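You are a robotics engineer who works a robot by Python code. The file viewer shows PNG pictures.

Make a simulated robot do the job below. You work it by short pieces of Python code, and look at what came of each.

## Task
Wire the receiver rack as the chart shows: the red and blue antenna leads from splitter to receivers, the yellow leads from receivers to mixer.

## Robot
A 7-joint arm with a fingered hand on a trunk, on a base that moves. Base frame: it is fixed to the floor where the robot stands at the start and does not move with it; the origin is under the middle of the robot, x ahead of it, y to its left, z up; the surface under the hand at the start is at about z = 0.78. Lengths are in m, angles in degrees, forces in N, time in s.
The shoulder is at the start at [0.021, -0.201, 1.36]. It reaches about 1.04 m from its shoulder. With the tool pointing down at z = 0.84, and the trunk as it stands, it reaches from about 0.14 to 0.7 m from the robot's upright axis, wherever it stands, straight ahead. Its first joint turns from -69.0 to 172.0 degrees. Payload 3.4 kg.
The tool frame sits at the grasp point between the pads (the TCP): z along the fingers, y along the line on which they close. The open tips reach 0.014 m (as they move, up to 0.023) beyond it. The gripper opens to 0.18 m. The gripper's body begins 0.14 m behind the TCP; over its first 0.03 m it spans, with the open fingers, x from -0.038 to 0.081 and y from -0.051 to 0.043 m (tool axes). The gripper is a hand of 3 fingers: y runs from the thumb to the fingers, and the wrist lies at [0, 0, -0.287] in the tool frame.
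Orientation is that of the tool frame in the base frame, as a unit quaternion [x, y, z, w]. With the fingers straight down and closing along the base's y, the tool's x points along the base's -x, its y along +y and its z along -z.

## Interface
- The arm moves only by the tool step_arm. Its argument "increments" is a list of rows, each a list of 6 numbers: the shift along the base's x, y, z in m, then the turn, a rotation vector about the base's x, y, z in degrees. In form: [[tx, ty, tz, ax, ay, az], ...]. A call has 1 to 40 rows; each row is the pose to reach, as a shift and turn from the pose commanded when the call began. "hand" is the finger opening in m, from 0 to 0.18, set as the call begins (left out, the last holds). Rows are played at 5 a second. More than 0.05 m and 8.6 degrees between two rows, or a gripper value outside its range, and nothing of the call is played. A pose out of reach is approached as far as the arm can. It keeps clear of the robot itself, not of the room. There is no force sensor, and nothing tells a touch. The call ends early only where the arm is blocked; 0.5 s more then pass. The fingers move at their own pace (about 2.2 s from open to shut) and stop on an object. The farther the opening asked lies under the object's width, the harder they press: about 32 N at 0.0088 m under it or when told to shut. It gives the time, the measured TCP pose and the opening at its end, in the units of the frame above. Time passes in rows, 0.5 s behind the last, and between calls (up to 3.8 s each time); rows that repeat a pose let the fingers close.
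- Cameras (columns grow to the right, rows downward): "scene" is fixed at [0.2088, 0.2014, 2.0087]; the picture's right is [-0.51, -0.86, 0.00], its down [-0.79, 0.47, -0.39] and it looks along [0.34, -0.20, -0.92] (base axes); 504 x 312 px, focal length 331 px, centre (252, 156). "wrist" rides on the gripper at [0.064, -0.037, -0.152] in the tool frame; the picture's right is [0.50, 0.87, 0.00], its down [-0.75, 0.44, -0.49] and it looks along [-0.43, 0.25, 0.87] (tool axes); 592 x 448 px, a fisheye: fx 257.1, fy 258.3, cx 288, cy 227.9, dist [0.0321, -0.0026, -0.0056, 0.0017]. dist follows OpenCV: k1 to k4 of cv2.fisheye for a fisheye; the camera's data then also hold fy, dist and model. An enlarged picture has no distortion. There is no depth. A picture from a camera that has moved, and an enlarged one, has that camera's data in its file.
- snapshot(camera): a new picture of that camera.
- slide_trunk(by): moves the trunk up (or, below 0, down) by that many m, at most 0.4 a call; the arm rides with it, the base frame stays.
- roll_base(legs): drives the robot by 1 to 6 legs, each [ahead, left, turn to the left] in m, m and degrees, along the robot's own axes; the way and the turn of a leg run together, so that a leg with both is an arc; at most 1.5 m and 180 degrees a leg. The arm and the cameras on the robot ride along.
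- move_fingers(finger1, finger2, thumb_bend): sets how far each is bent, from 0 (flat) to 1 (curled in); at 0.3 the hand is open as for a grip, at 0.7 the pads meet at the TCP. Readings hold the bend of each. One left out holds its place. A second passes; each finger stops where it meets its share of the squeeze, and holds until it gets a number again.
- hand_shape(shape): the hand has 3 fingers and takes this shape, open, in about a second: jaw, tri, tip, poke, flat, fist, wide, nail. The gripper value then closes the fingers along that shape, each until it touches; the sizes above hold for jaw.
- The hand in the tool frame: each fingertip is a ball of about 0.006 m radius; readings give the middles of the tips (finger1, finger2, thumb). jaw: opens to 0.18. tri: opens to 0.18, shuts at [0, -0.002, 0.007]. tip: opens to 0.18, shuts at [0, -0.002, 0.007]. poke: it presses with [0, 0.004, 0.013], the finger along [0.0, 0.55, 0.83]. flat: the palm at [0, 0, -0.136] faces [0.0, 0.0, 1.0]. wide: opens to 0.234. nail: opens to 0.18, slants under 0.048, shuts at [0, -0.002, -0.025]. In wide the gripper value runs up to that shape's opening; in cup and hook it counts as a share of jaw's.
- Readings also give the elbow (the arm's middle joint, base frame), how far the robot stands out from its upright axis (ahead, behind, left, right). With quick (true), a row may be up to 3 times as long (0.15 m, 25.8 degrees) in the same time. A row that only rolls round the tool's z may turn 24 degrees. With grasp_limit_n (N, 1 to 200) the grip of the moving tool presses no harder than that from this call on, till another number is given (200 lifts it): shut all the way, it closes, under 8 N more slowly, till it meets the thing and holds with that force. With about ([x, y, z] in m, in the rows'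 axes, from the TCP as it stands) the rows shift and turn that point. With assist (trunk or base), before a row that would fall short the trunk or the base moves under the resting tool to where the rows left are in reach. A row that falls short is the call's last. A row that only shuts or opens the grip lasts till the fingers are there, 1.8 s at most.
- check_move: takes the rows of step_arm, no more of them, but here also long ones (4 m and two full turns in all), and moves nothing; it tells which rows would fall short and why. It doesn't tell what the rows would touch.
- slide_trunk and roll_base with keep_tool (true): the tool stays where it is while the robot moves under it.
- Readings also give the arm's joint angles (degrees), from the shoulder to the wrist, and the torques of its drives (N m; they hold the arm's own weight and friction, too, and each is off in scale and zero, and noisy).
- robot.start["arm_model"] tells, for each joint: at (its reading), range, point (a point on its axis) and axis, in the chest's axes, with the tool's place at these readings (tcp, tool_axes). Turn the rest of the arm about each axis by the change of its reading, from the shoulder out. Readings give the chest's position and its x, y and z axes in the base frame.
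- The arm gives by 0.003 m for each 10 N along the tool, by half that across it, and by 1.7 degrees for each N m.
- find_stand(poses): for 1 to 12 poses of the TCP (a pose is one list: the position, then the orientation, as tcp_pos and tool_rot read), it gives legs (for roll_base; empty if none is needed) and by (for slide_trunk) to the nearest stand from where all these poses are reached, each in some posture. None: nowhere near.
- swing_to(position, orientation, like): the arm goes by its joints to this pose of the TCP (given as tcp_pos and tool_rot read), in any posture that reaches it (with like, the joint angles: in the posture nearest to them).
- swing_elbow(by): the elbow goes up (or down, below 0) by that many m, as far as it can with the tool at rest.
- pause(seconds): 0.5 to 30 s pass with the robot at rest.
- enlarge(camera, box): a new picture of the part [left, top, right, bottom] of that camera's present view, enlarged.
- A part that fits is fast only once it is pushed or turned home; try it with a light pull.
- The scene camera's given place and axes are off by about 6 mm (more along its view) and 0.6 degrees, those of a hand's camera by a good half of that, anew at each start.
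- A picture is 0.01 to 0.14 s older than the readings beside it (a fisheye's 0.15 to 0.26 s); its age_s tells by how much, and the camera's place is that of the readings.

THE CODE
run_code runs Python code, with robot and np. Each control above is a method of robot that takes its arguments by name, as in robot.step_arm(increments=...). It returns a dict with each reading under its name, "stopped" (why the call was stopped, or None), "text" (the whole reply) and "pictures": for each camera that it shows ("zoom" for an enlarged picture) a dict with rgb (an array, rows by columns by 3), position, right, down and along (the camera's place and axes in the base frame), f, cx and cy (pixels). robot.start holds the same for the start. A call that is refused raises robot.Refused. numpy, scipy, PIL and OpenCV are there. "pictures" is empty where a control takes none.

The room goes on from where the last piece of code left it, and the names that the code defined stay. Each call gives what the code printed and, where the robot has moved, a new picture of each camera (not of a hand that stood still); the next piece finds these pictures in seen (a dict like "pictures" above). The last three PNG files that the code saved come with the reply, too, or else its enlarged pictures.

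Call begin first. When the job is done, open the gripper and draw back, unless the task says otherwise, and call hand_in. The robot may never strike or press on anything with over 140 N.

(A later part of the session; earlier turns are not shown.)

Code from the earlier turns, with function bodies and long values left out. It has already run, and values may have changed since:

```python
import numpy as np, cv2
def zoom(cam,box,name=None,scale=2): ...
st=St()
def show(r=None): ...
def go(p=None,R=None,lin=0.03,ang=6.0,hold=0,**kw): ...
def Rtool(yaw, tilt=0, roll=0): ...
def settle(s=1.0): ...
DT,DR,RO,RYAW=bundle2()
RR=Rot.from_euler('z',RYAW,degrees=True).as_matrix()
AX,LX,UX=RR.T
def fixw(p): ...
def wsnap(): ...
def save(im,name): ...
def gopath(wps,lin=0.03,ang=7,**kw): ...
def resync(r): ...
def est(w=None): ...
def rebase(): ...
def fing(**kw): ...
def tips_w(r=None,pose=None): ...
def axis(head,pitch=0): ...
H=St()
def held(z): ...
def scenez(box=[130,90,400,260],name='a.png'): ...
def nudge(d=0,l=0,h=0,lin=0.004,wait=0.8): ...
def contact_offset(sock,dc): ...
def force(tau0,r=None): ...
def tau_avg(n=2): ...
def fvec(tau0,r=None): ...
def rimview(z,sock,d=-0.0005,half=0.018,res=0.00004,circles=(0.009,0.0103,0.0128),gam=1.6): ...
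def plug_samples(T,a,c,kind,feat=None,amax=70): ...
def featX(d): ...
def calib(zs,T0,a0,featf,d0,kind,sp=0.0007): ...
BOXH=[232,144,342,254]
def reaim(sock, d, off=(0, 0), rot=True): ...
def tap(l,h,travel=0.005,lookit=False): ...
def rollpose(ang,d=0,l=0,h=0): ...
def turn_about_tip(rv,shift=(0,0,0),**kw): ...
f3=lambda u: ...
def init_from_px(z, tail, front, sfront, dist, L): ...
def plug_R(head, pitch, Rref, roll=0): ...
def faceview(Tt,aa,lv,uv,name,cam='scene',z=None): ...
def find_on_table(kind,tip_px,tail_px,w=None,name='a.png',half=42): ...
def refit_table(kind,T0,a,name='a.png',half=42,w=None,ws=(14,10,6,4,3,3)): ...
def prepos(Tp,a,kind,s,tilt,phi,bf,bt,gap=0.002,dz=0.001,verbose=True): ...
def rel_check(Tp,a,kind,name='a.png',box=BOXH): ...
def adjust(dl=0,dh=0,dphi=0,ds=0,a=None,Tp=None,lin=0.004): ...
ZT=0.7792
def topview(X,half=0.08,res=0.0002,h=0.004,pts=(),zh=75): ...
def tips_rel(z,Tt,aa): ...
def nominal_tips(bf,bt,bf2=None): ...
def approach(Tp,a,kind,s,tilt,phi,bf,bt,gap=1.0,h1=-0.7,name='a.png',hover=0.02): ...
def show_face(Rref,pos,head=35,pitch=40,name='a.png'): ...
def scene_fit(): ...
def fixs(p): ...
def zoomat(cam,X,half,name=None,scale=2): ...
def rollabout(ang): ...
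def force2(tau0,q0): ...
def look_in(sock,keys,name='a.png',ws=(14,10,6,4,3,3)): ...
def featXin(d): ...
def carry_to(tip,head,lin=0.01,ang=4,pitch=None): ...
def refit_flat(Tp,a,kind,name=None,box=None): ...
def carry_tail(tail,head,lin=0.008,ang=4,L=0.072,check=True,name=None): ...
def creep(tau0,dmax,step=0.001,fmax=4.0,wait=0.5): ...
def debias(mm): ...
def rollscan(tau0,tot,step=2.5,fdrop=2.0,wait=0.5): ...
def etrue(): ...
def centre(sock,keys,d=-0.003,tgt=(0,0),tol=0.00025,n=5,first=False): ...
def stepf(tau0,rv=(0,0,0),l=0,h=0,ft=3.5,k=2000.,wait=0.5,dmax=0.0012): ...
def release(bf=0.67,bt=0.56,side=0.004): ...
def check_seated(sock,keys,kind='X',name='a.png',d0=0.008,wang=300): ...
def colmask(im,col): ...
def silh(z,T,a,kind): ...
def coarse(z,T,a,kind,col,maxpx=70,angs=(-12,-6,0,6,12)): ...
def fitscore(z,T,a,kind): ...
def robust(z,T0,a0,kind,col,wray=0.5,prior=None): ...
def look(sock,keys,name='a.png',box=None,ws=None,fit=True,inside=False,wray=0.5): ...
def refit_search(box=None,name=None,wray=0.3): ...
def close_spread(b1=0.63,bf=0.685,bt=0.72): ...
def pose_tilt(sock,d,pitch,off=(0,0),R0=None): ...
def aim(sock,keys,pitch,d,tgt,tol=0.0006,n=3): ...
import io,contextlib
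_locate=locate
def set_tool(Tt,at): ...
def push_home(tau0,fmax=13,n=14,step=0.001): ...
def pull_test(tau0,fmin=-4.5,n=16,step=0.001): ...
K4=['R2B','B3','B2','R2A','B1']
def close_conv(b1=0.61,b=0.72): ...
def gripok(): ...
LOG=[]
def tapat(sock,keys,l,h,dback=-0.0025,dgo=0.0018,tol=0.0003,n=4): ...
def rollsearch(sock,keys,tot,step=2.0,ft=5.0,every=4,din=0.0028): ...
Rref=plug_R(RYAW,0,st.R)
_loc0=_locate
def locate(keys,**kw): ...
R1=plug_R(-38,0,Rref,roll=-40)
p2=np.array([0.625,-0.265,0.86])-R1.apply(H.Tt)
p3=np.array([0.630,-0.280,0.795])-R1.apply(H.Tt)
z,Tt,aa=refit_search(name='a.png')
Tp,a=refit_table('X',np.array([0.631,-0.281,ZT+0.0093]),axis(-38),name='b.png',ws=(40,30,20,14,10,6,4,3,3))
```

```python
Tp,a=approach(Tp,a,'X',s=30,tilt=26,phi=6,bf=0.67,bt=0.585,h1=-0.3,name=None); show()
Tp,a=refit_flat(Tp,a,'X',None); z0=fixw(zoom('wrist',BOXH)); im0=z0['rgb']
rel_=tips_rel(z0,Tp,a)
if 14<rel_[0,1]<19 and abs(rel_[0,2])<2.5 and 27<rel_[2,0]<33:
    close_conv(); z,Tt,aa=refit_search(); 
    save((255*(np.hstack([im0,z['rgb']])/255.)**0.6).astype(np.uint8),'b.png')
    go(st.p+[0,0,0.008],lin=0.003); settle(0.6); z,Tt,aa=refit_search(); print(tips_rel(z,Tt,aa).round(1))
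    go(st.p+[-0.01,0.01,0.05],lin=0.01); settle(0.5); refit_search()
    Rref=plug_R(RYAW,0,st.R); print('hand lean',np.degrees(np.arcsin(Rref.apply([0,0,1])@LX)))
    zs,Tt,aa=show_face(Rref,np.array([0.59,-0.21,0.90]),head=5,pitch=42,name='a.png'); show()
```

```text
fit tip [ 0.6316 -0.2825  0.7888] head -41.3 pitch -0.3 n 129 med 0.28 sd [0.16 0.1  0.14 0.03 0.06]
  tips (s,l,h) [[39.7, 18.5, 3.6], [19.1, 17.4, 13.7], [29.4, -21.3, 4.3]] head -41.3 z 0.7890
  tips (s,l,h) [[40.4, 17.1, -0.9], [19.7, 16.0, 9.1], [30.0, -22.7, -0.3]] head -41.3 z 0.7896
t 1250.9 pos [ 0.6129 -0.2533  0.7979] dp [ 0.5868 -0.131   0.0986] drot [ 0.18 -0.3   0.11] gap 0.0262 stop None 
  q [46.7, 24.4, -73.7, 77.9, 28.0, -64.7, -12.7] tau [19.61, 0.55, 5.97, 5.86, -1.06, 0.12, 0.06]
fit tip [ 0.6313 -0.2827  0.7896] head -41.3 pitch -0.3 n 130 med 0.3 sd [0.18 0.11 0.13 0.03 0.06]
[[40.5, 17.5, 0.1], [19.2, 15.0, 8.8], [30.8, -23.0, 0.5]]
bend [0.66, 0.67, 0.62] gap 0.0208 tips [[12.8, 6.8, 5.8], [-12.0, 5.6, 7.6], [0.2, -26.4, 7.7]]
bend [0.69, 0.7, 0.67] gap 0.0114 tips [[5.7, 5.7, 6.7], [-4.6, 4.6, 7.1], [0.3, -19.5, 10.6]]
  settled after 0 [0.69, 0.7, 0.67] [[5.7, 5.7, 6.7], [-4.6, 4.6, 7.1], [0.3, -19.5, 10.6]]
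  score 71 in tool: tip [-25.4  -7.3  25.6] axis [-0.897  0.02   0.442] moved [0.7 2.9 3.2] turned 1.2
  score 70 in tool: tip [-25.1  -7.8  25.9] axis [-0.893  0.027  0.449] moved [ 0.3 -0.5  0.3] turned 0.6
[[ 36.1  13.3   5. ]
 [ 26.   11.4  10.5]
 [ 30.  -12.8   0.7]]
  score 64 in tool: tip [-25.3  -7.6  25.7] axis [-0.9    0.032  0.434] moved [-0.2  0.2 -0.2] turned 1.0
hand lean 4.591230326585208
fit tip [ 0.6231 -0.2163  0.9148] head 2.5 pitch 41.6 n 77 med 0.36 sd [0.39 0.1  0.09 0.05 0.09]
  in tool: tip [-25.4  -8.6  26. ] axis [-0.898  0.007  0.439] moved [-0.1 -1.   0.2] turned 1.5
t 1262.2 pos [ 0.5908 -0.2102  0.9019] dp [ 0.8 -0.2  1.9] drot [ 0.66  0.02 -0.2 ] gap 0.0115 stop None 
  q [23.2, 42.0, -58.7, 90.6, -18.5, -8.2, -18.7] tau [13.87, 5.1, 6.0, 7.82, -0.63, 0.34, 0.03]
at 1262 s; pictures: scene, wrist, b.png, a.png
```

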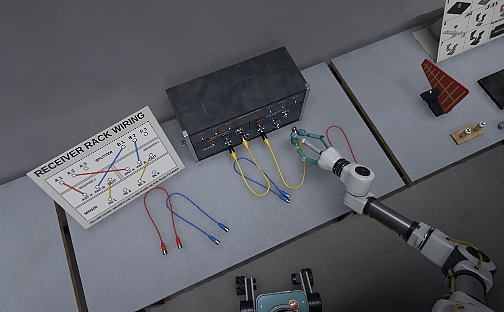

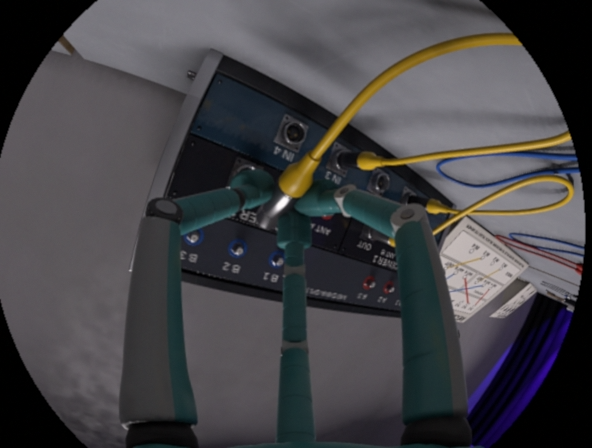

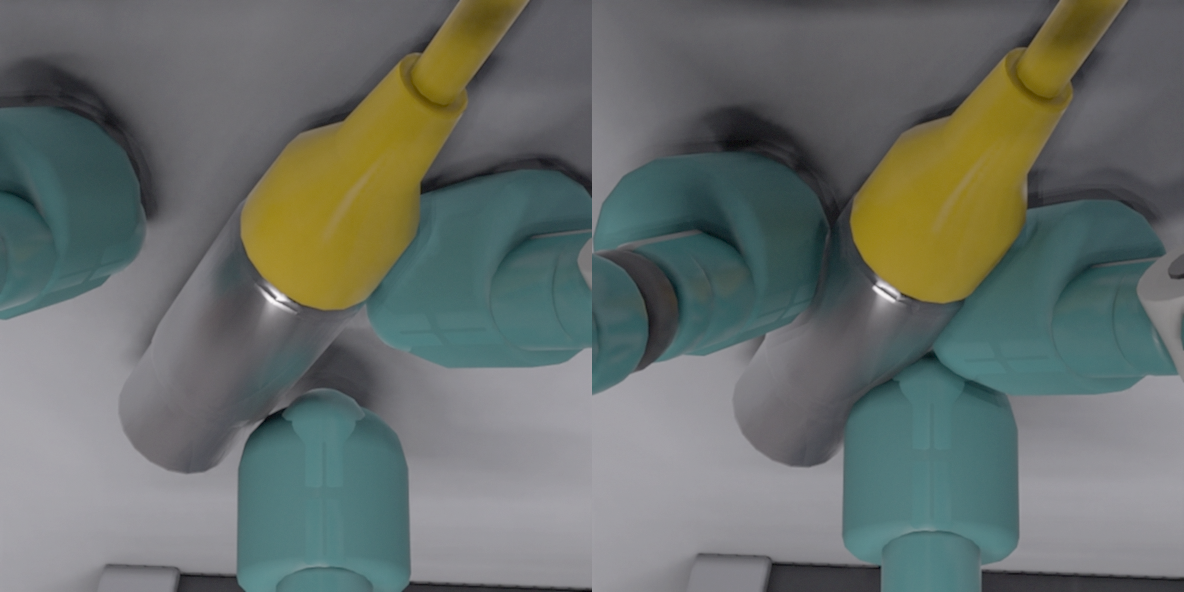

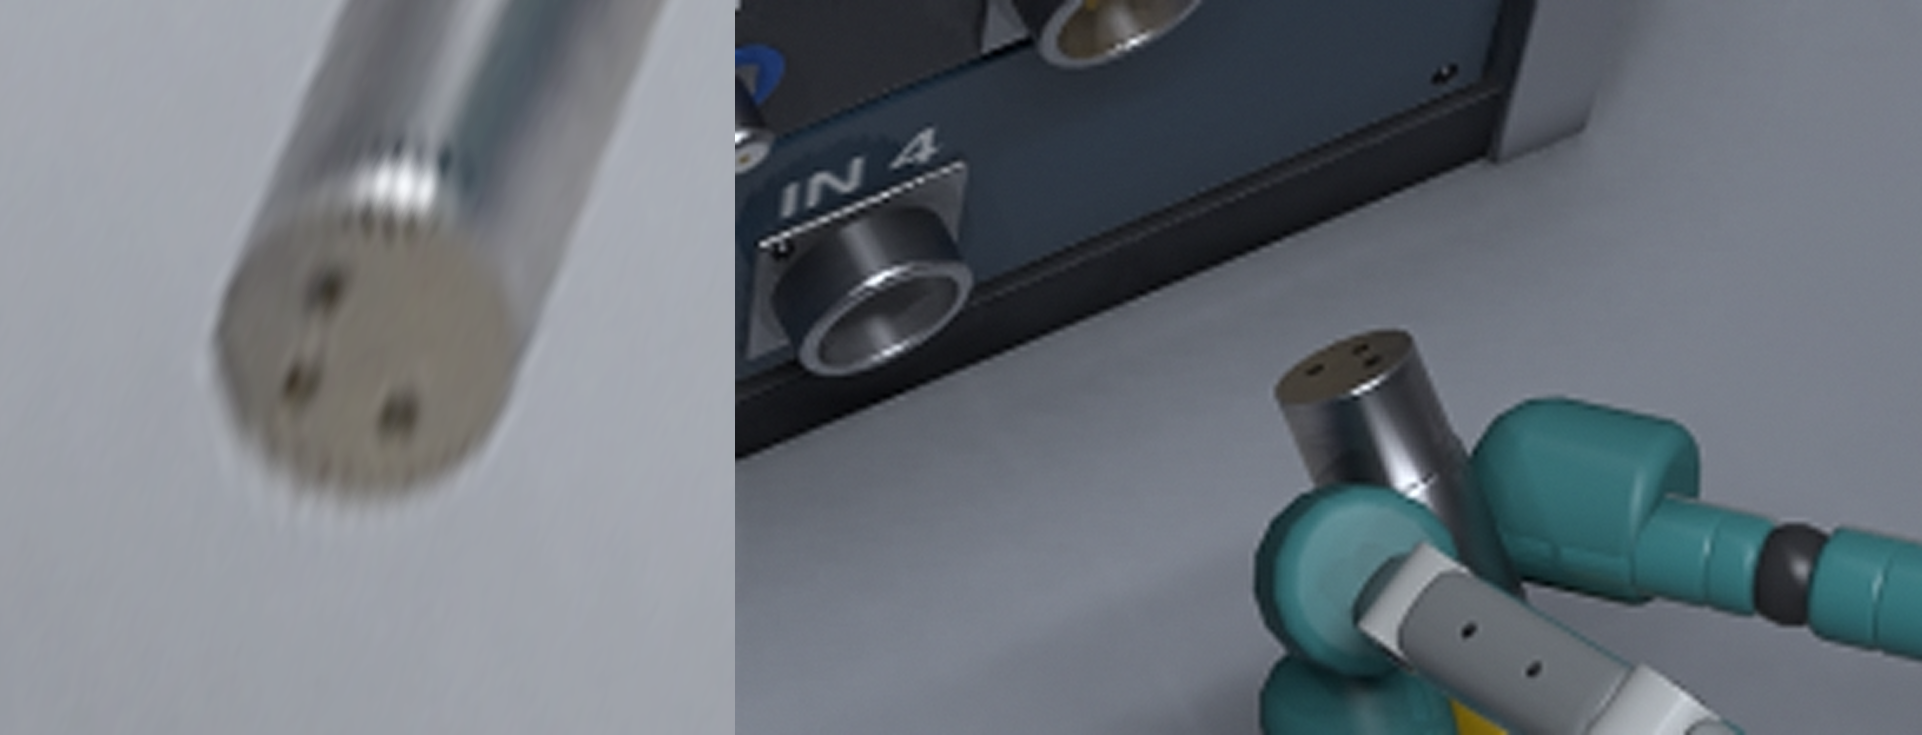

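```python
print(st.r['elbow'])
R0=plug_R(RYAW,0,Rref,roll=0)
p,R=pose_tilt('R2O',-0.04,2,R0=R0); r=gopath([(p,R)],lin=0.012,ang=5); settle(0.6); rebase(); show(); refit_search(wray=0.1); print(st.r['elbow'])
p,R=pose_tilt('R2O',-0.012,2,(0,0.0005)); go(p,R,lin=0.008); settle(0.8)
aim('R2O',K4,1,-0.003,(0,0.0),tol=0.0005,n=2); tau0=tau_avg(); print(H.Tt,H.at,H.loc)
for h in [0.0,-0.5,0.5]:
    e,f=tapat('R2O',K4,0,h/1000,dgo=0.0025)
    if (f<1.0 and e[0]>0.0015) or not gripok(): break
```

```text
[-0.0196, -0.3063, 1.0895]
t 1265.3 pos [ 0.6182 -0.2157  0.9019] dp [-0.2846  1.1862 -0.0592] drot [ 0.06  0.04 -0.  ] gap 0.0115 stop None 
  q [75.8, 36.5, -104.9, 94.4, 54.2, -45.5, -32.2] tau [20.97, 0.27, 7.72, 1.37, -1.11, 0.26, 0.08]
  score 64 in tool: tip [-26.8  -8.5  26.7] axis [-0.918  0.003  0.396] moved [-1.4  0.1  0.7] turned 2.7
[0.1572, -0.3534, 1.2726]
  true (d,l,h) [-10.1   -1.28  -0.42] yaw -0.2 pitch 2.4 | shift [-0.31 -0.08  0.3 ] turn 0.2 score 66
  true (d,l,h) [-9.83 -0.69 -0.78] yaw 0.2 pitch 1.4 | shift [ 0.24  0.03 -0.13] turn 0.2 score 66
  true (d,l,h) [-3.5  -0.63  1.32] yaw 0.4 pitch 1.2 | shift [-0.92 -0.18  0.71] turn 0.2 score 65
  true (d,l,h) [-3.56  0.65  0.18] yaw 0.4 pitch 1.3 | shift [-0.04  0.01  0.03] turn 0.0 score 65
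[-0.0263 -0.0086  0.0254] [-0.9192  0.0062  0.3937]   cam corr (d,l,h) [-0.3   0.27  0.4 ] {'R2B': 0.05, 'B3': 0.05, 'B2': 0.03, 'R2A': 0.07}

free [-2.3   0.5  -0.24] -> at [ 0.47 -0.04 -0.09] F 2.7 yaw/pitch [-0.2  2.3] [0.7, 0.7, 0.67]
free [-2.77  0.19 -0.23] -> at [ 0.56 -0.14  0.09] F 3.3 yaw/pitch [0.  2.3] [0.7, 0.71, 0.67]
free [-2.77 -0.67 -0.05] -> at [ 0.27 -0.38  0.1 ] F 2.4 yaw/pitch [0.2 2.4] [0.7, 0.71, 0.67]
at 1297 s; pictures: scene, wrist, a.png
```

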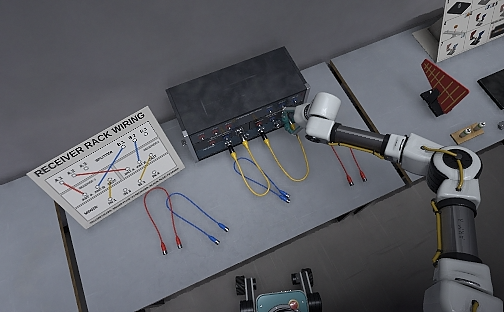

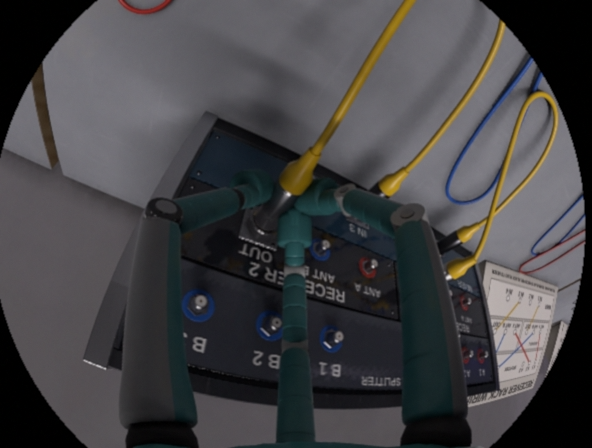

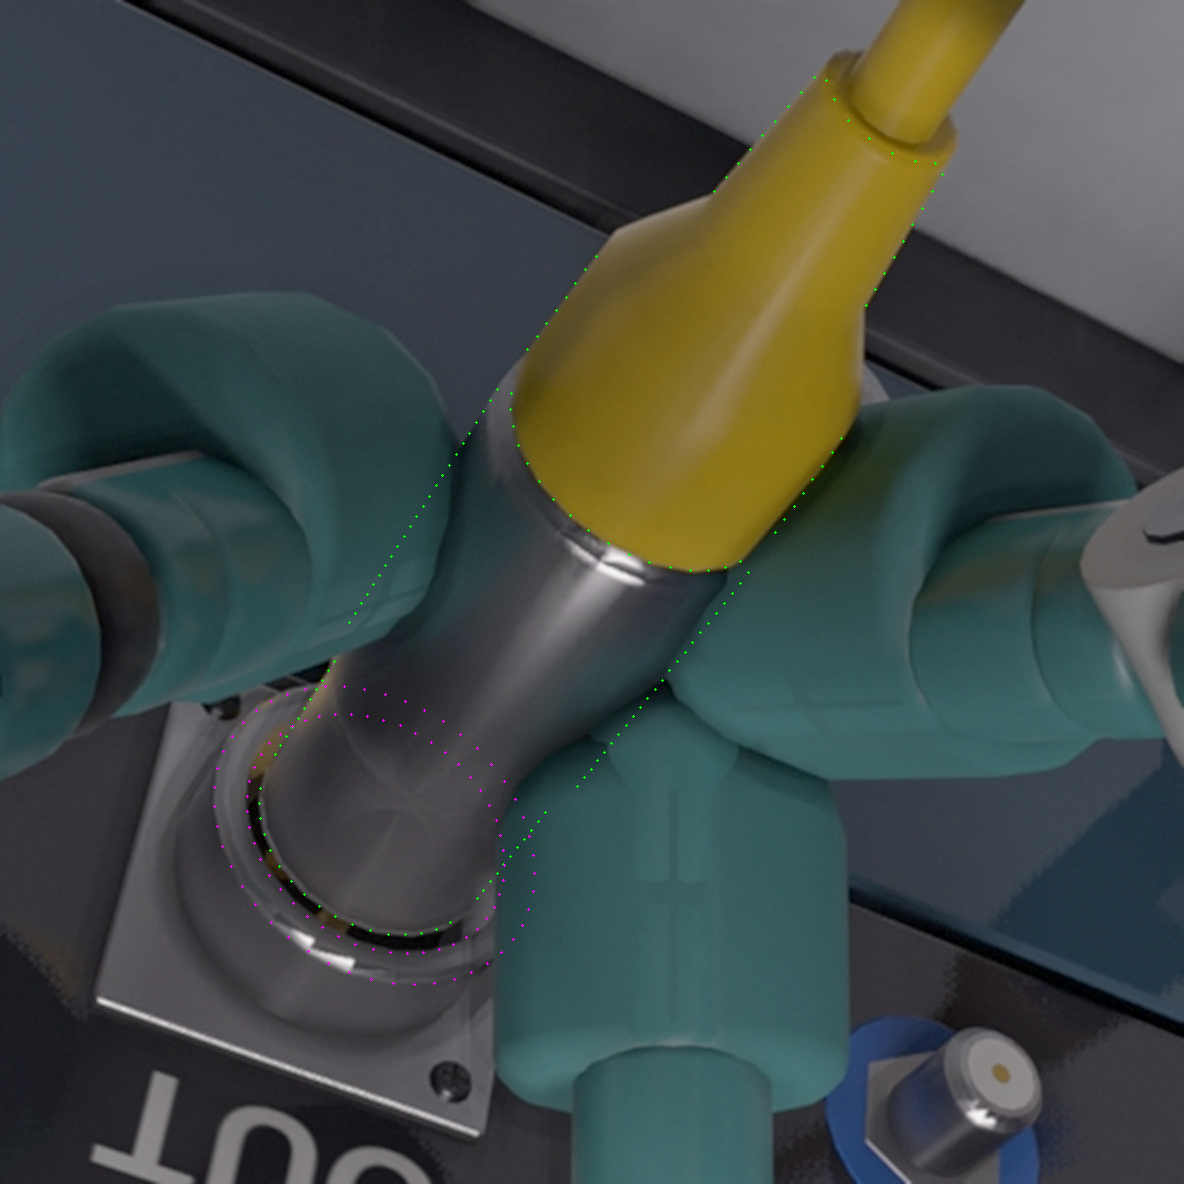

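```python
def rollsearch(sock,keys,tot,step=1.5,ft=4.5,every=2,din=0.0025,a0=0):
    n=int(round(abs(tot)/step)); sg=np.sign(tot); out=[]; ang=0; corr=np.zeros(2); rv=np.zeros(3)
    for i in range(n):
        dd,f=stepf(tau0,rv=AX*step*sg+rv,l=corr[0],h=corr[1],ft=ft,dmax=0.001); ang+=step*sg; out.append(round(f,1)); corr[:]=0; rv[:]=0
        if f<1.5 or i%every==every-1:
            with contextlib.redirect_stdout(io.StringIO()): look(sock,keys,'a.png',wray=2.0)
            e=etrue(); al=np.degrees(H.al[1:]); print('roll %.0f'%(a0+ang),out,(e*1000).round(2),al.round(1),H.ccok,H.loc.count(':')); out=[]
            if e[0]>din or not gripok() or np.hypot(e[1],e[2])>0.002 or np.abs(al).max()>6: return ang
            if H.ccok:
                rv=LX*np.clip(al[1]-1.0,-1.5,1.5)*0.5-UX*np.clip(al[0],-1.5,1.5)*0.5; corr=np.clip(-e[1:]*0.7,-0.0006,0.0006)
    return ang
ang=rollsearch('R2O',K4,-42,a0=120)
```

```text
roll 117 [4.9, 2.9] [ 0.54  0.01 -0.16] [0.2 3. ] True 4
roll 114 [3.8, 4.8] [ 0.93  0.02 -0.26] [-0.   2.3] True 4
roll 111 [4.0, 4.9] [ 1.07  0.33 -0.75] [0.9 1.9] True 4
roll 108 [4.0, 3.9] [ 0.95  0.38 -0.81] [2.2 1.1] True 4
roll 105 [5.0, 5.3] [ 1.11  0.   -1.27] [1.6 0.4] True 4
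roll 102 [4.8, 3.3] [ 0.63  0.   -0.28] [0.6 0. ] True 4
roll 99 [4.5, 4.5] [ 0.44 -0.09  0.02] [0.  0.5] True 3
roll 96 [4.4, 4.5] [ 0.45 -0.09  0.3 ] [0.2 1. ] True 3
roll 93 [5.7, 3.4] [ 0.21 -0.05  0.45] [0.4 1.1] True 3
roll 90 [4.0, 4.4] [0.21 0.09 0.35] [0.4 1.3] True 3
roll 87 [4.3, 3.7] [0.27 0.17 0.61] [0.5 1.4] True 4
roll 84 [3.4, 6.2] [0.47 0.08 0.33] [1.  1.7] True 3
at 1326 s; pictures: scene, wrist, a.png
```

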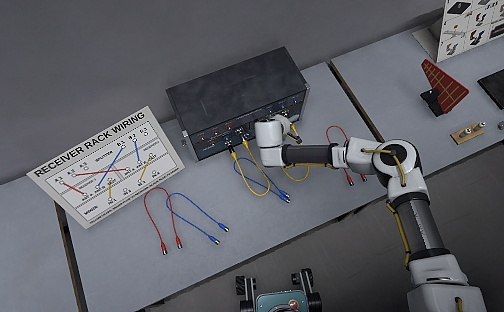

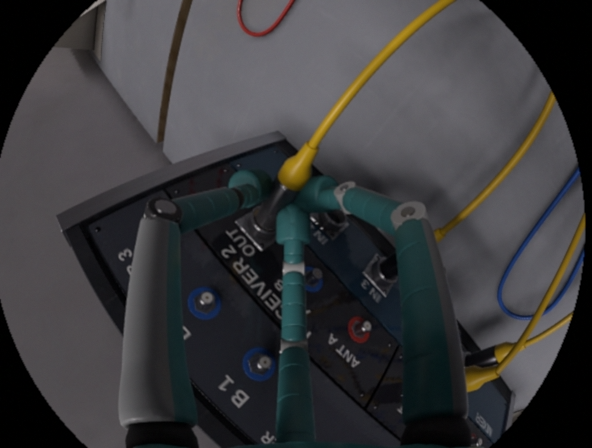

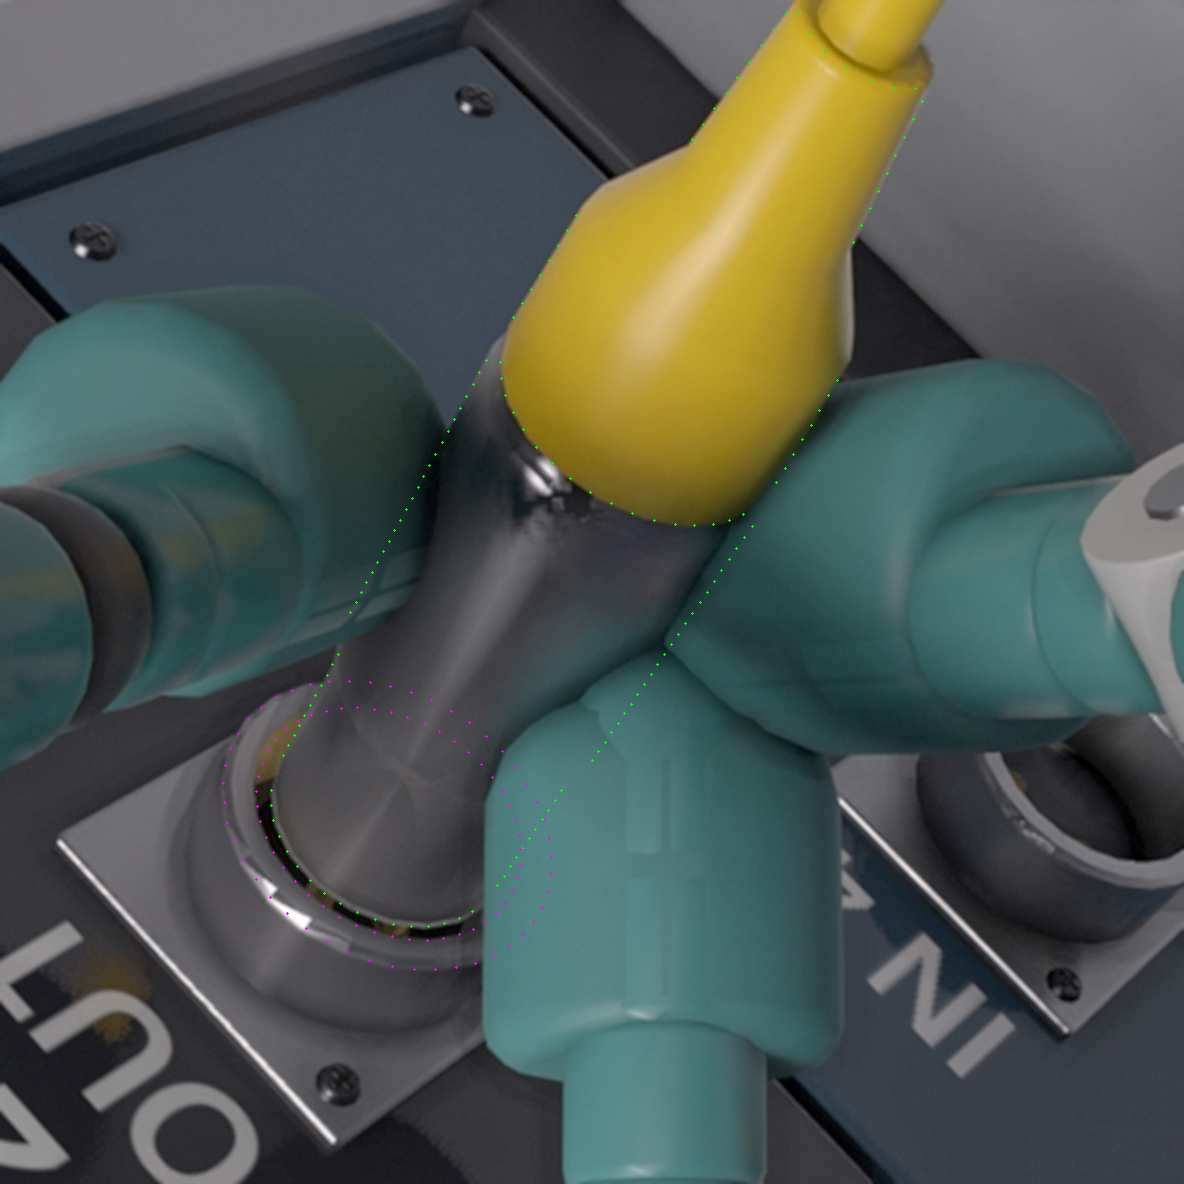

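```python
print(st.r['bend'],st.r['fingertips'],H.Tt,H.at); show()
def probe(rv=(0,0,0),l=0,h=0,ft=3.0,sock='R2O',keys=K4):
    dd,f=stepf(tau0,rv=np.array(rv,float),l=l,h=h,ft=ft,dmax=0.001)
    with contextlib.redirect_stdout(io.StringIO()): look(sock,keys,'a.png',wray=2.0)
    e=etrue(); v=RR.T@(held(H.z)[0]-H.z['position']); en=e-v*(e[0]-0.0005)/v[0]
    print('l %.1f h %.1f dd %.1f F %.1f'%(l*1000,h*1000,dd*1000,f),fvec(tau0).round(1),(e*1000).round(2),'norm',(en[1:]*1000).round(2),np.degrees(H.al[1:]).round(1),st.r['bend']); return e,f
for i in range(4):
    e,f=probe(rv=LX*1.0,h=-0.0008)
    if e[0]>0.0025: break
```

```text
[0.69, 0.71, 0.67] [[0.008, 0.0029, 0.0068], [-0.0012, 0.0023, 0.0054], [0.0002, -0.0216, 0.0114]] [-0.0244 -0.0083  0.0232] [-0.9369  0.0573  0.345 ]
t 1326.0 pos [ 0.6618 -0.2134  0.8943] dp [-2.6861 -0.0371 -2.2651] drot [ 0.08 -0.23 -0.34] gap 0.0119 stop None 
  q [78.8, 10.2, -117.6, 75.6, 47.0, -72.9, -25.3] tau [25.35, -1.94, 7.53, -1.68, -2.59, 0.75, 0.0]
l 0.0 h -0.8 dd -1.0 F 3.3 [ 3.5 -0.9  0.4] [0.26 0.42 0.19] norm [ 0.35 -0.02] [1.  1.3] [0.69, 0.71, 0.67]
l 0.0 h -0.8 dd -0.2 F 3.4 [ 4.6 -1.7 -0.7] [ 0.62  0.12 -0.05] norm [0.15 0.06] [1.6 2.1] [0.69, 0.71, 0.67]
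l 0.0 h -0.8 dd -0.2 F 2.5 [ 4.1 -1.9 -1.3] [ 1.09 -0.01 -0.48] norm [0.18 0.05] [2.  2.6] [0.69, 0.71, 0.67]
l 0.0 h -0.8 dd 0.3 F 3.5 [ 5.  -1.9 -1.4] [ 1.49 -0.23 -0.78] norm [0.08 0.14] [2.9 3.8] [0.69, 0.71, 0.67]
at 1331 s; pictures: scene, wrist, a.png
```

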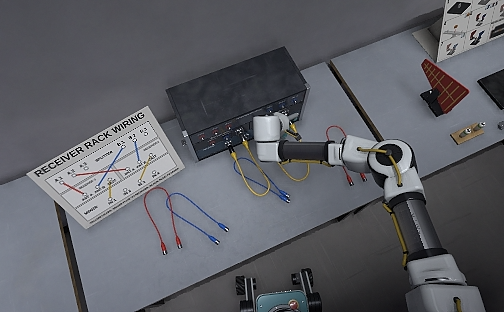

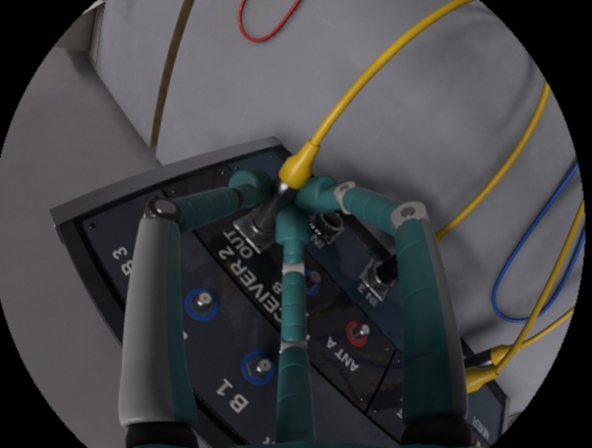

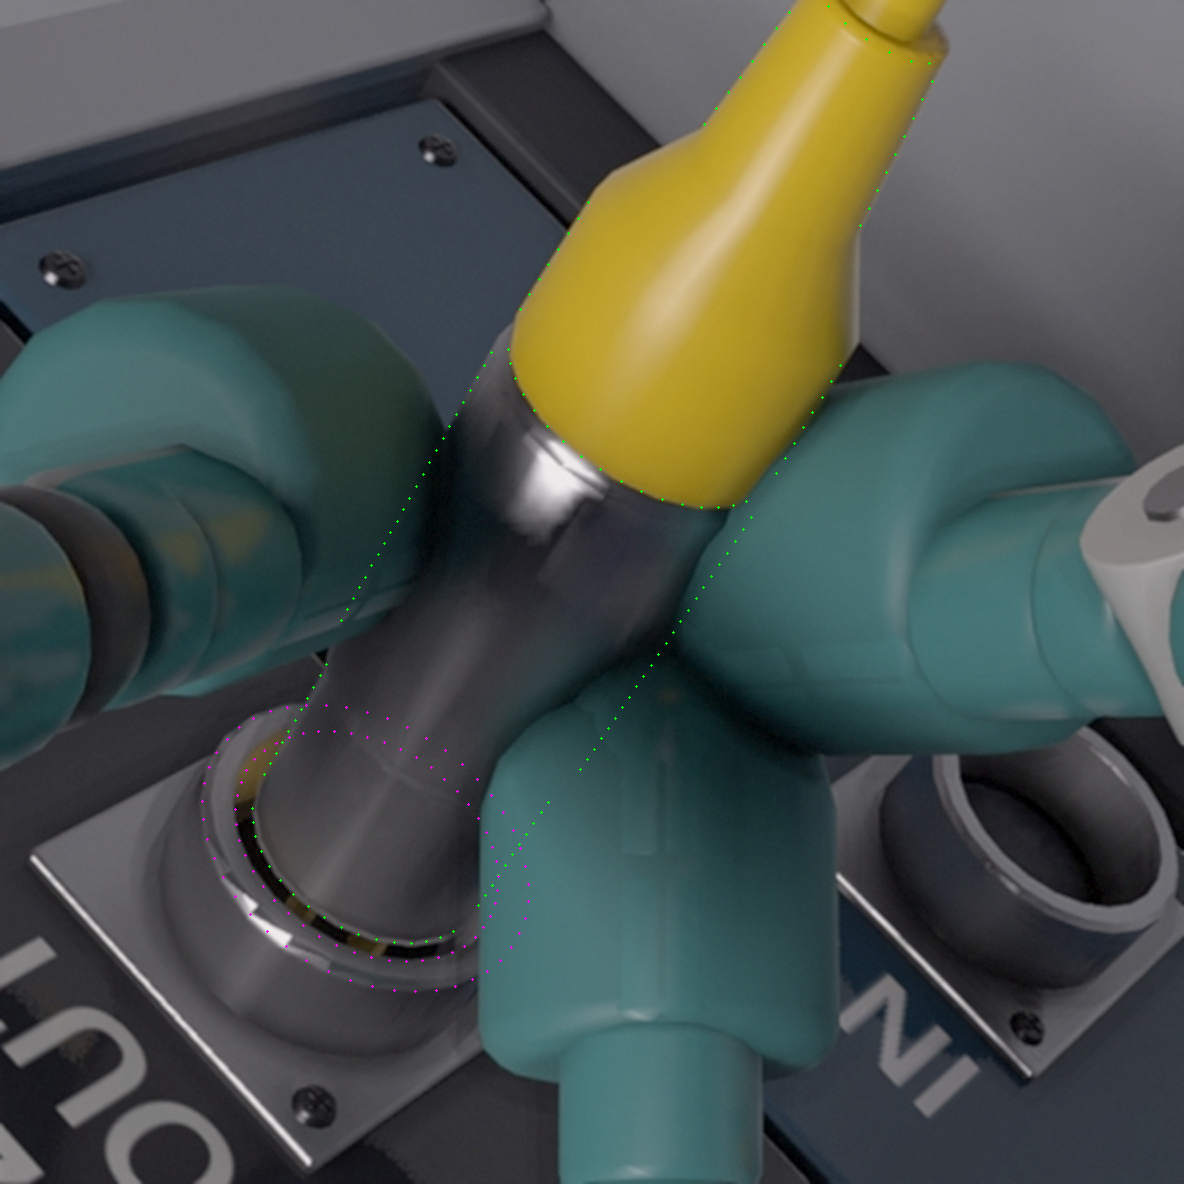

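```python
w=wsnap(); save(w['rgb'],'b.png')
look('R2O',K4,'a.png',wray=1.0); print(etrue()*1000)
scenez([190,100,420,240],'c.png')
```

```text
  true (d,l,h) [ 1.22 -0.11 -0.53] yaw 2.9 pitch 3.7 | shift [-0.27  0.12  0.25] turn 0.1 score 62
[ 1.2179 -0.1116 -0.5289]
at 1331 s; pictures: b.png, a.png, c.png
```

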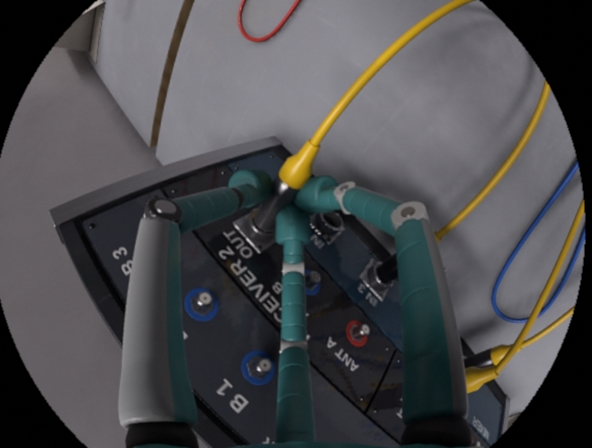

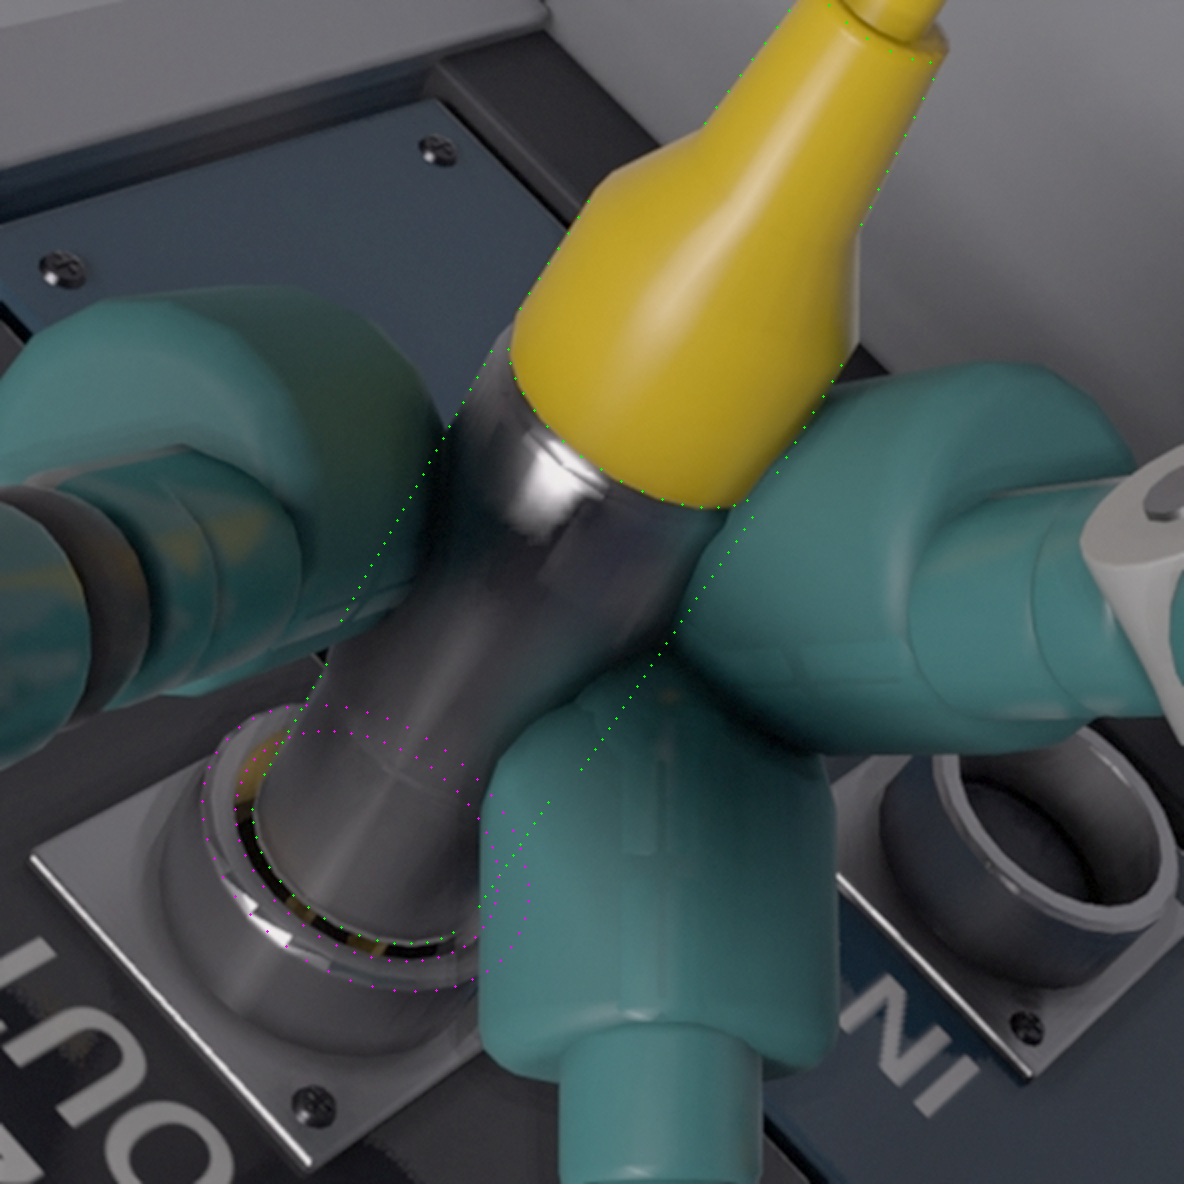

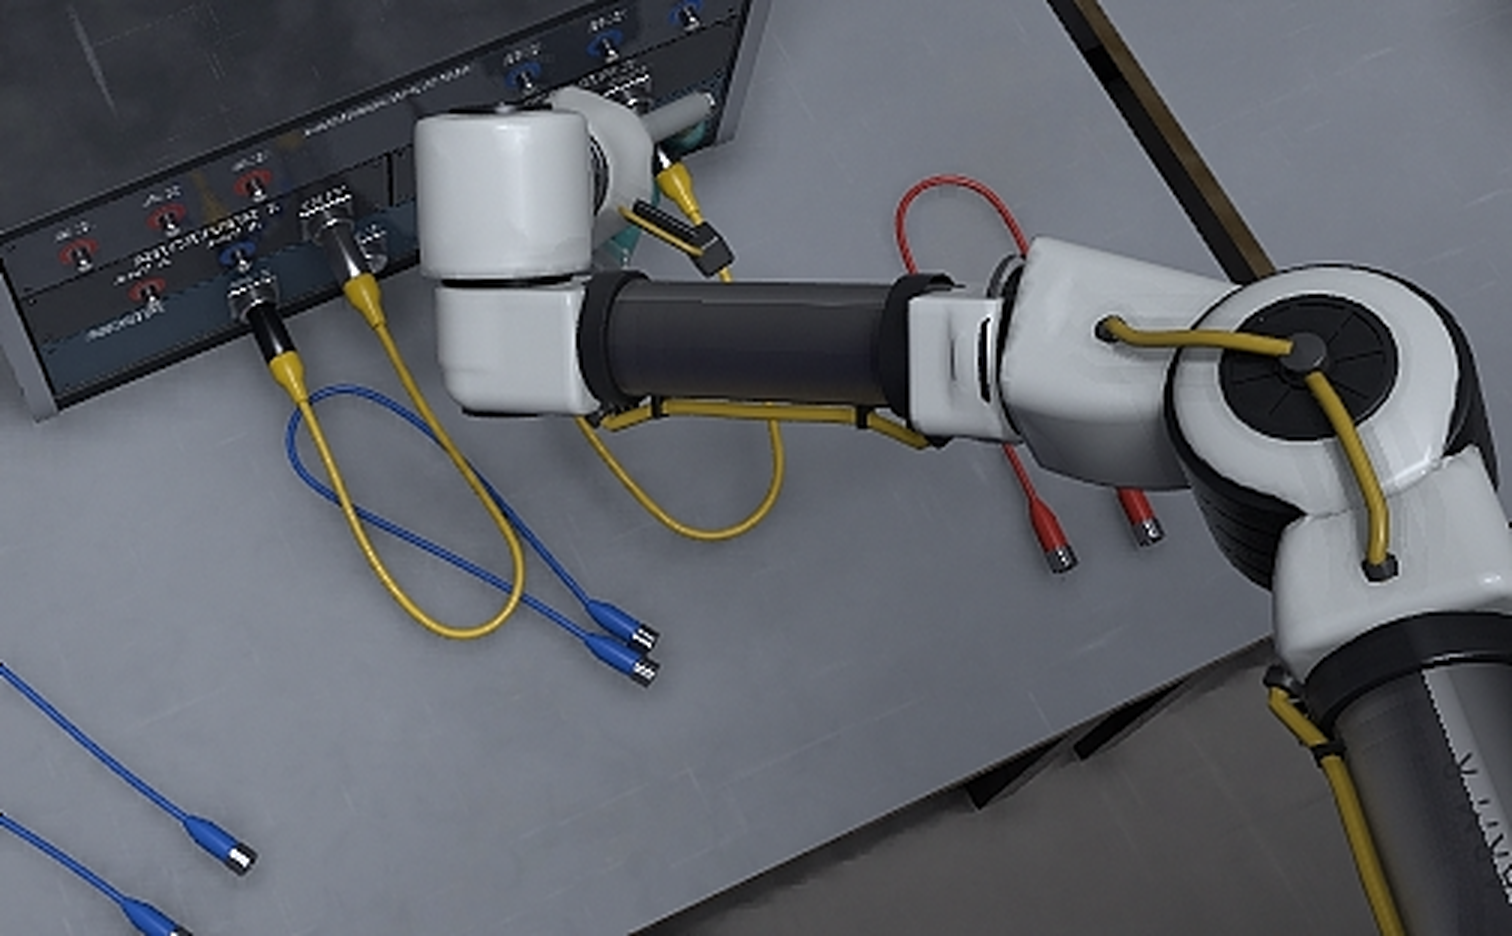

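```python
def q_look(sock,keys,name='a.png',wray=1.0):
    with contextlib.redirect_stdout(io.StringIO()): look(sock,keys,name,wray=wray)
    e=etrue(); al=np.degrees(H.al[1:]); tz=st.R.apply([0,0,1]); a=RR@H.al
    print('e',(e*1000).round(2),'yaw/pitch',al.round(1),'F %.1f'%force(tau0),'fv',fvec(tau0).round(1),'efftilt %.1f'%np.degrees(np.arcsin(H.at[2])),'handtilt %.1f'%np.degrees(np.arcsin(tz@AX)),'cc',H.ccok,H.loc.count(':'),'bend',st.r['bend'],'fx',[round(f[0]*1000,1) for f in st.r['fingertips'][:2]])
    return e,al
def uvec():
    u=RR.T@(-st.R.apply([0,0,1])); u[0]=0; return u/np.linalg.norm(u)
settle(0.5); q_look('R2O',K4); u=uvec(); print(u)
for i in range(5):
    stepf(tau0,l=u[1]*0.0012,h=u[2]*0.0012,ft=5.0,dmax=0.0005); e,al=q_look('R2O',K4)
    if np.hypot(e[1],e[2])>0.0025 or e[0]>0.003: break
```

```text
e [ 1.11 -0.05 -0.45] yaw/pitch [2.9 3.7] F 3.5 fv [ 5.2 -2.1 -1.5] efftilt 14.2 handtilt 18.7 cc True 3 bend [0.69, 0.71, 0.67] fx [8.0, -2.6]
[0.     0.5031 0.8642]
e [ 0.81 -0.12 -0.37] yaw/pitch [2.4 2.2] F 4.9 fv [ 6.1 -2.7 -0. ] efftilt 15.6 handtilt 18.7 cc True 3 bend [0.69, 0.71, 0.67] fx [7.6, -2.6]
e [ 1.19 -0.07 -0.48] yaw/pitch [1.4 1.2] F 6.3 fv [ 7.1 -2.4  0.2] efftilt 17.0 handtilt 18.7 cc True 3 bend [0.69, 0.71, 0.67] fx [7.6, -1.3]
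e [ 0.87  0.76 -0.38] yaw/pitch [ 0.6 -0.1] F 3.5 fv [ 4.2 -1.6 -0.1] efftilt 18.6 handtilt 18.7 cc True 3 bend [0.69, 0.71, 0.67] fx [6.6, -1.3]
e [ 1.05  0.79 -0.55] yaw/pitch [ 0.4 -0.9] F 4.1 fv [ 4.1 -1.   0.9] efftilt 19.3 handtilt 18.7 cc True 3 bend [0.69, 0.71, 0.67] fx [6.6, -1.3]
e [0.96 1.55 0.17] yaw/pitch [ 0.5 -1.9] F 4.8 fv [ 5.3 -1.9  0.7] efftilt 20.1 handtilt 18.7 cc True 3 bend [0.69, 0.71, 0.67] fx [8.0, -1.2]
at 1336 s; pictures: scene, wrist, a.png
```

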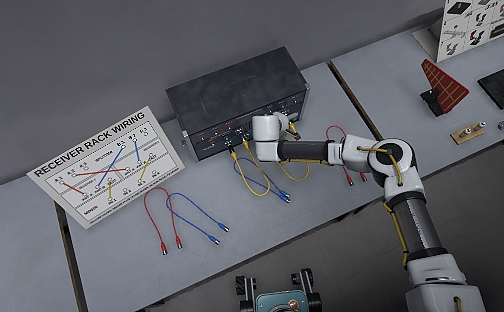

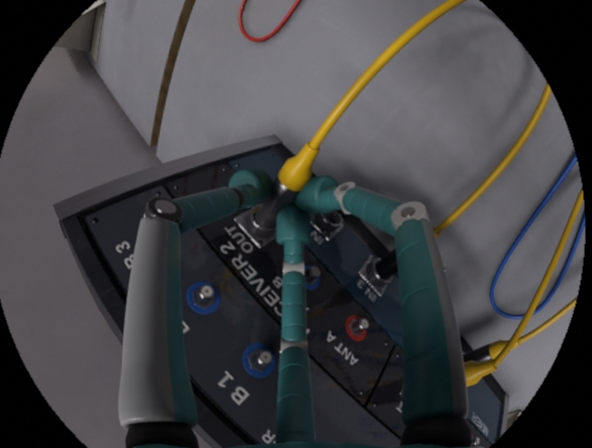

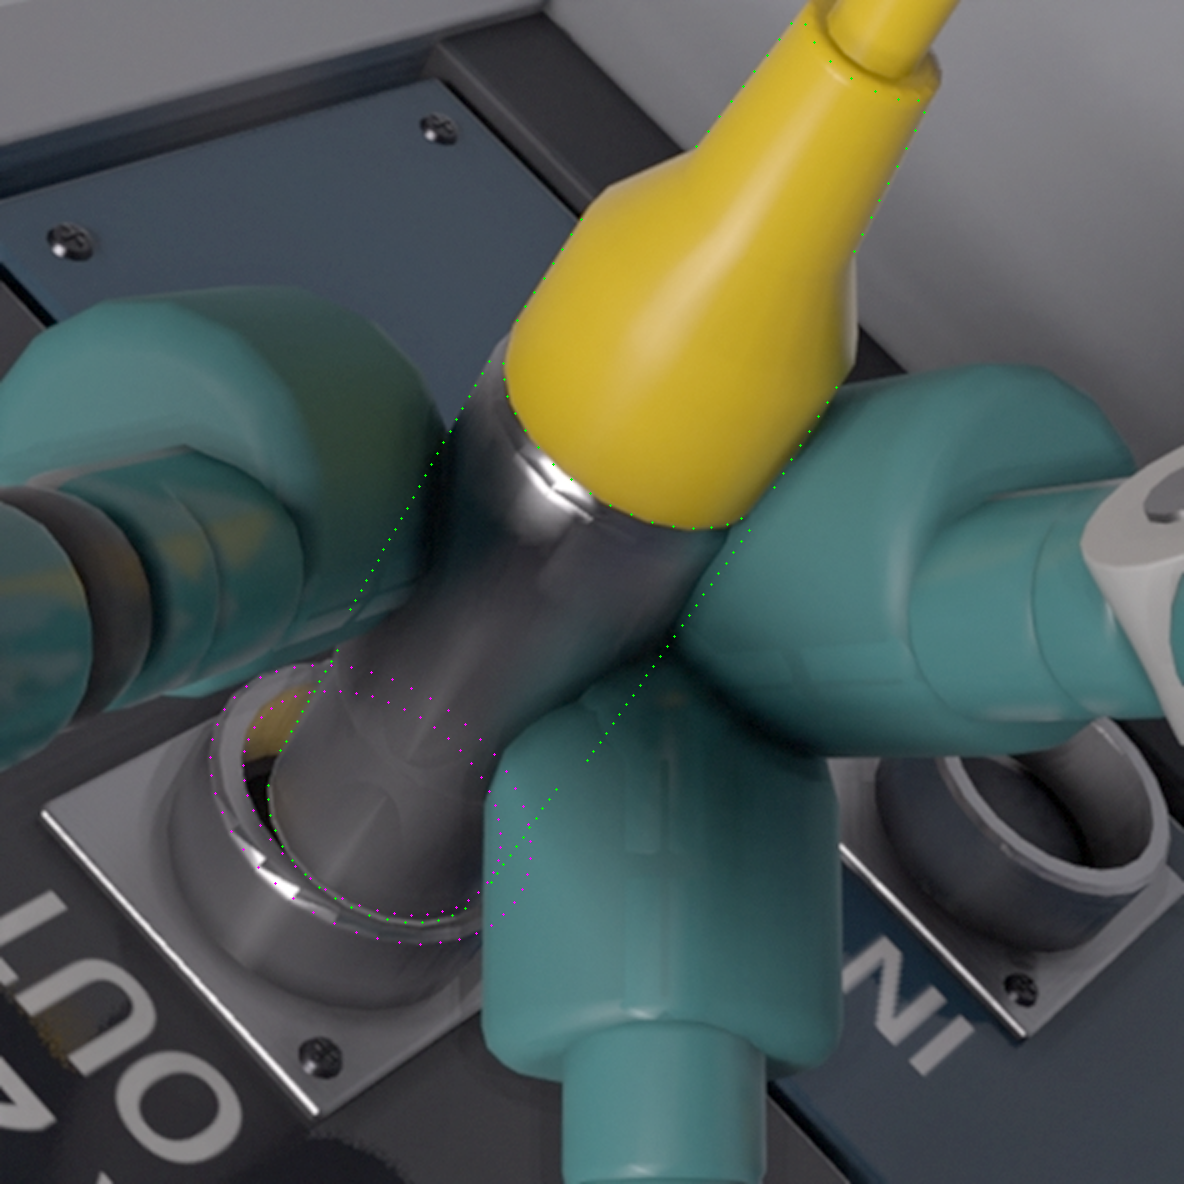

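```python
for L_ in LOG: print(L_[0],(np.array(L_[1])*1000).round(2),(np.array(L_[2])*1000).round(2),round(L_[3],1),np.degrees(L_[4][1:]).round(1))
v=RR.T@(held(H.z)[0]-H.z['position']); print(v/np.linalg.norm(v),np.linalg.norm(v))
```

```text
R2O [-2.96 -1.06  2.01] [-1.3  -1.33  1.31] 5.8 [-0.7 12.3]
R2O [-2.61 -0.83  2.03] [-1.09 -0.99  1.12] 5.5 [-1. 11.]
R2O [-2.65 -1.8   2.01] [-0.26 -0.81  2.09] 5.1 [-0.8 12.7]
R2O [-2.38 -0.29  1.28] [-0.16 -0.13  1.54] 4.1 [ 0.1 12. ]
R2O [-3.01 -0.71  1.56] [-0.01 -0.44  1.14] 3.5 [-0.6 11.9]
R2O [-2.87  0.58  1.93] [-1.    1.15  1.14] 4.9 [ 2.  12.4]
R2O [-2.65  0.35  1.2 ] [-0.1   0.31  1.24] 5.1 [ 0.7 13.2]
R2O [-2.66  0.96  2.  ] [-1.14  1.33  1.34] 5.8 [ 2.6 13. ]
R2O [-3.14  0.08  0.79] [ 0.54 -0.    1.5 ] 3.2 [-0.2  6.4]
R2O [-3.8  -0.28  0.48] [ 0.65 -0.22  0.54] 3.5 [-1.6  6.9]
R2O [-2.71 -0.07  0.35] [ 0.3  -0.    0.39] 1.6 [-1.   6.7]
R2O [-2.32  0.35 -0.08] [ 0.04  0.8  -0.24] 2.5 [0.5 6. ]
R2O [-1.9   0.02 -0.12] [-0.27  0.56 -0.71] 2.7 [0.  5.6]
R2O [-2.85  0.27 -0.84] [-0.17  1.18 -1.17] 4.2 [-0.7  7.6]
R2O [-2.6  -0.71  0.41] [-0.29 -0.53  0.33] 2.5 [-1.2  6.4]
R2O [-2.88 -0.19 -0.19] [-0.4  -0.18 -0.9 ] 4.8 [-0.4  7.1]
R2O [-2.27  0.29  0.68] [ 0.29 -0.27  0.78] 2.8 [-0.9  7.5]
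R2O [-2.83 -0.02  1.  ] [-0.3   0.57  0.15] 5.3 [1.1 6.7]
R2O [-1.66  0.23  0.16] [0.47 0.3  0.76] 2.6 [0.9 7.6]
R2O [-2.3   0.5  -0.24] [ 0.47 -0.04 -0.09] 2.7 [-0.2  2.3]
R2O [-2.77  0.19 -0.23] [ 0.56 -0.14  0.09] 3.3 [0.  2.3]
R2O [-2.77 -0.67 -0.05] [ 0.27 -0.38  0.1 ] 2.4 [0.2 2.4]
[ 0.7046 -0.2268 -0.6723] 0.19473562588271673
at 1336 s; pictures: none, as the robot has not moved
```

```python
def normpos():
    e=etrue(); v=RR.T@(held(H.z)[0]-H.z['position']); return (e-v*e[0]/v[0])[1:]*1000
def q_look(sock,keys,name='a.png',wray=1.0):
    with contextlib.redirect_stdout(io.StringIO()): look(sock,keys,name,wray=wray)
    e=etrue(); al=np.degrees(H.al[1:]); tz=st.R.apply([0,0,1])
    print('d %.1f norm'%(e[0]*1000),normpos().round(2),'y/p',al.round(1),'F %.1f'%force(tau0),'fv',fvec(tau0).round(1),'eff %.1f'%np.degrees(np.arcsin(H.at[2])),'cc',H.ccok,H.loc.count(':'),'fx',[round(f[0]*1000,1) for f in st.r['fingertips'][:2]])
    return e,al
def slide(sock,keys,dl,dh,ft=2.5,step=0.5,every=2,din=0.003):
    n=max(1,int(np.ceil(np.hypot(dl,dh)/step))); adv=0
    for i in range(n):
        dd,f=stepf(tau0,l=dl/n/1000,h=dh/n/1000,ft=ft,dmax=0.0008); adv+=dd
        if i%every==every-1 or i==n-1:
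            e,al=q_look(sock,keys)
            if e[0]>din: print('IN'); return True
    return False
ok=slide('R2O',K4,-4.5,-2.0)
```

```text
d 0.7 norm [1.88 1.16] y/p [ 1.1 -1.8] F 3.0 fv [ 3.8 -2.4  0.5] eff 19.7 cc True 3 fx [8.2, -2.0]
d 0.8 norm [1.85 1.18] y/p [ 1.3 -1.4] F 2.6 fv [ 3.3 -2.4  0.7] eff 19.3 cc True 3 fx [8.5, -2.0]
d 0.9 norm [1.72 1.3 ] y/p [ 2.2 -0.8] F 1.7 fv [ 2.5 -2.6  0.6] eff 18.5 cc True 3 fx [8.5, -2.0]
d 0.9 norm [1.   1.32] y/p [3.3 0.4] F 2.6 fv [ 4.3 -3.8 -0.2] eff 16.8 cc True 3 fx [8.5, -0.9]
d 0.8 norm [1.   1.33] y/p [3.4 0.4] F 2.4 fv [ 3.9 -3.7  0.1] eff 16.7 cc True 3 fx [8.5, -0.9]
at 1345 s; pictures: scene, wrist, a.png
```

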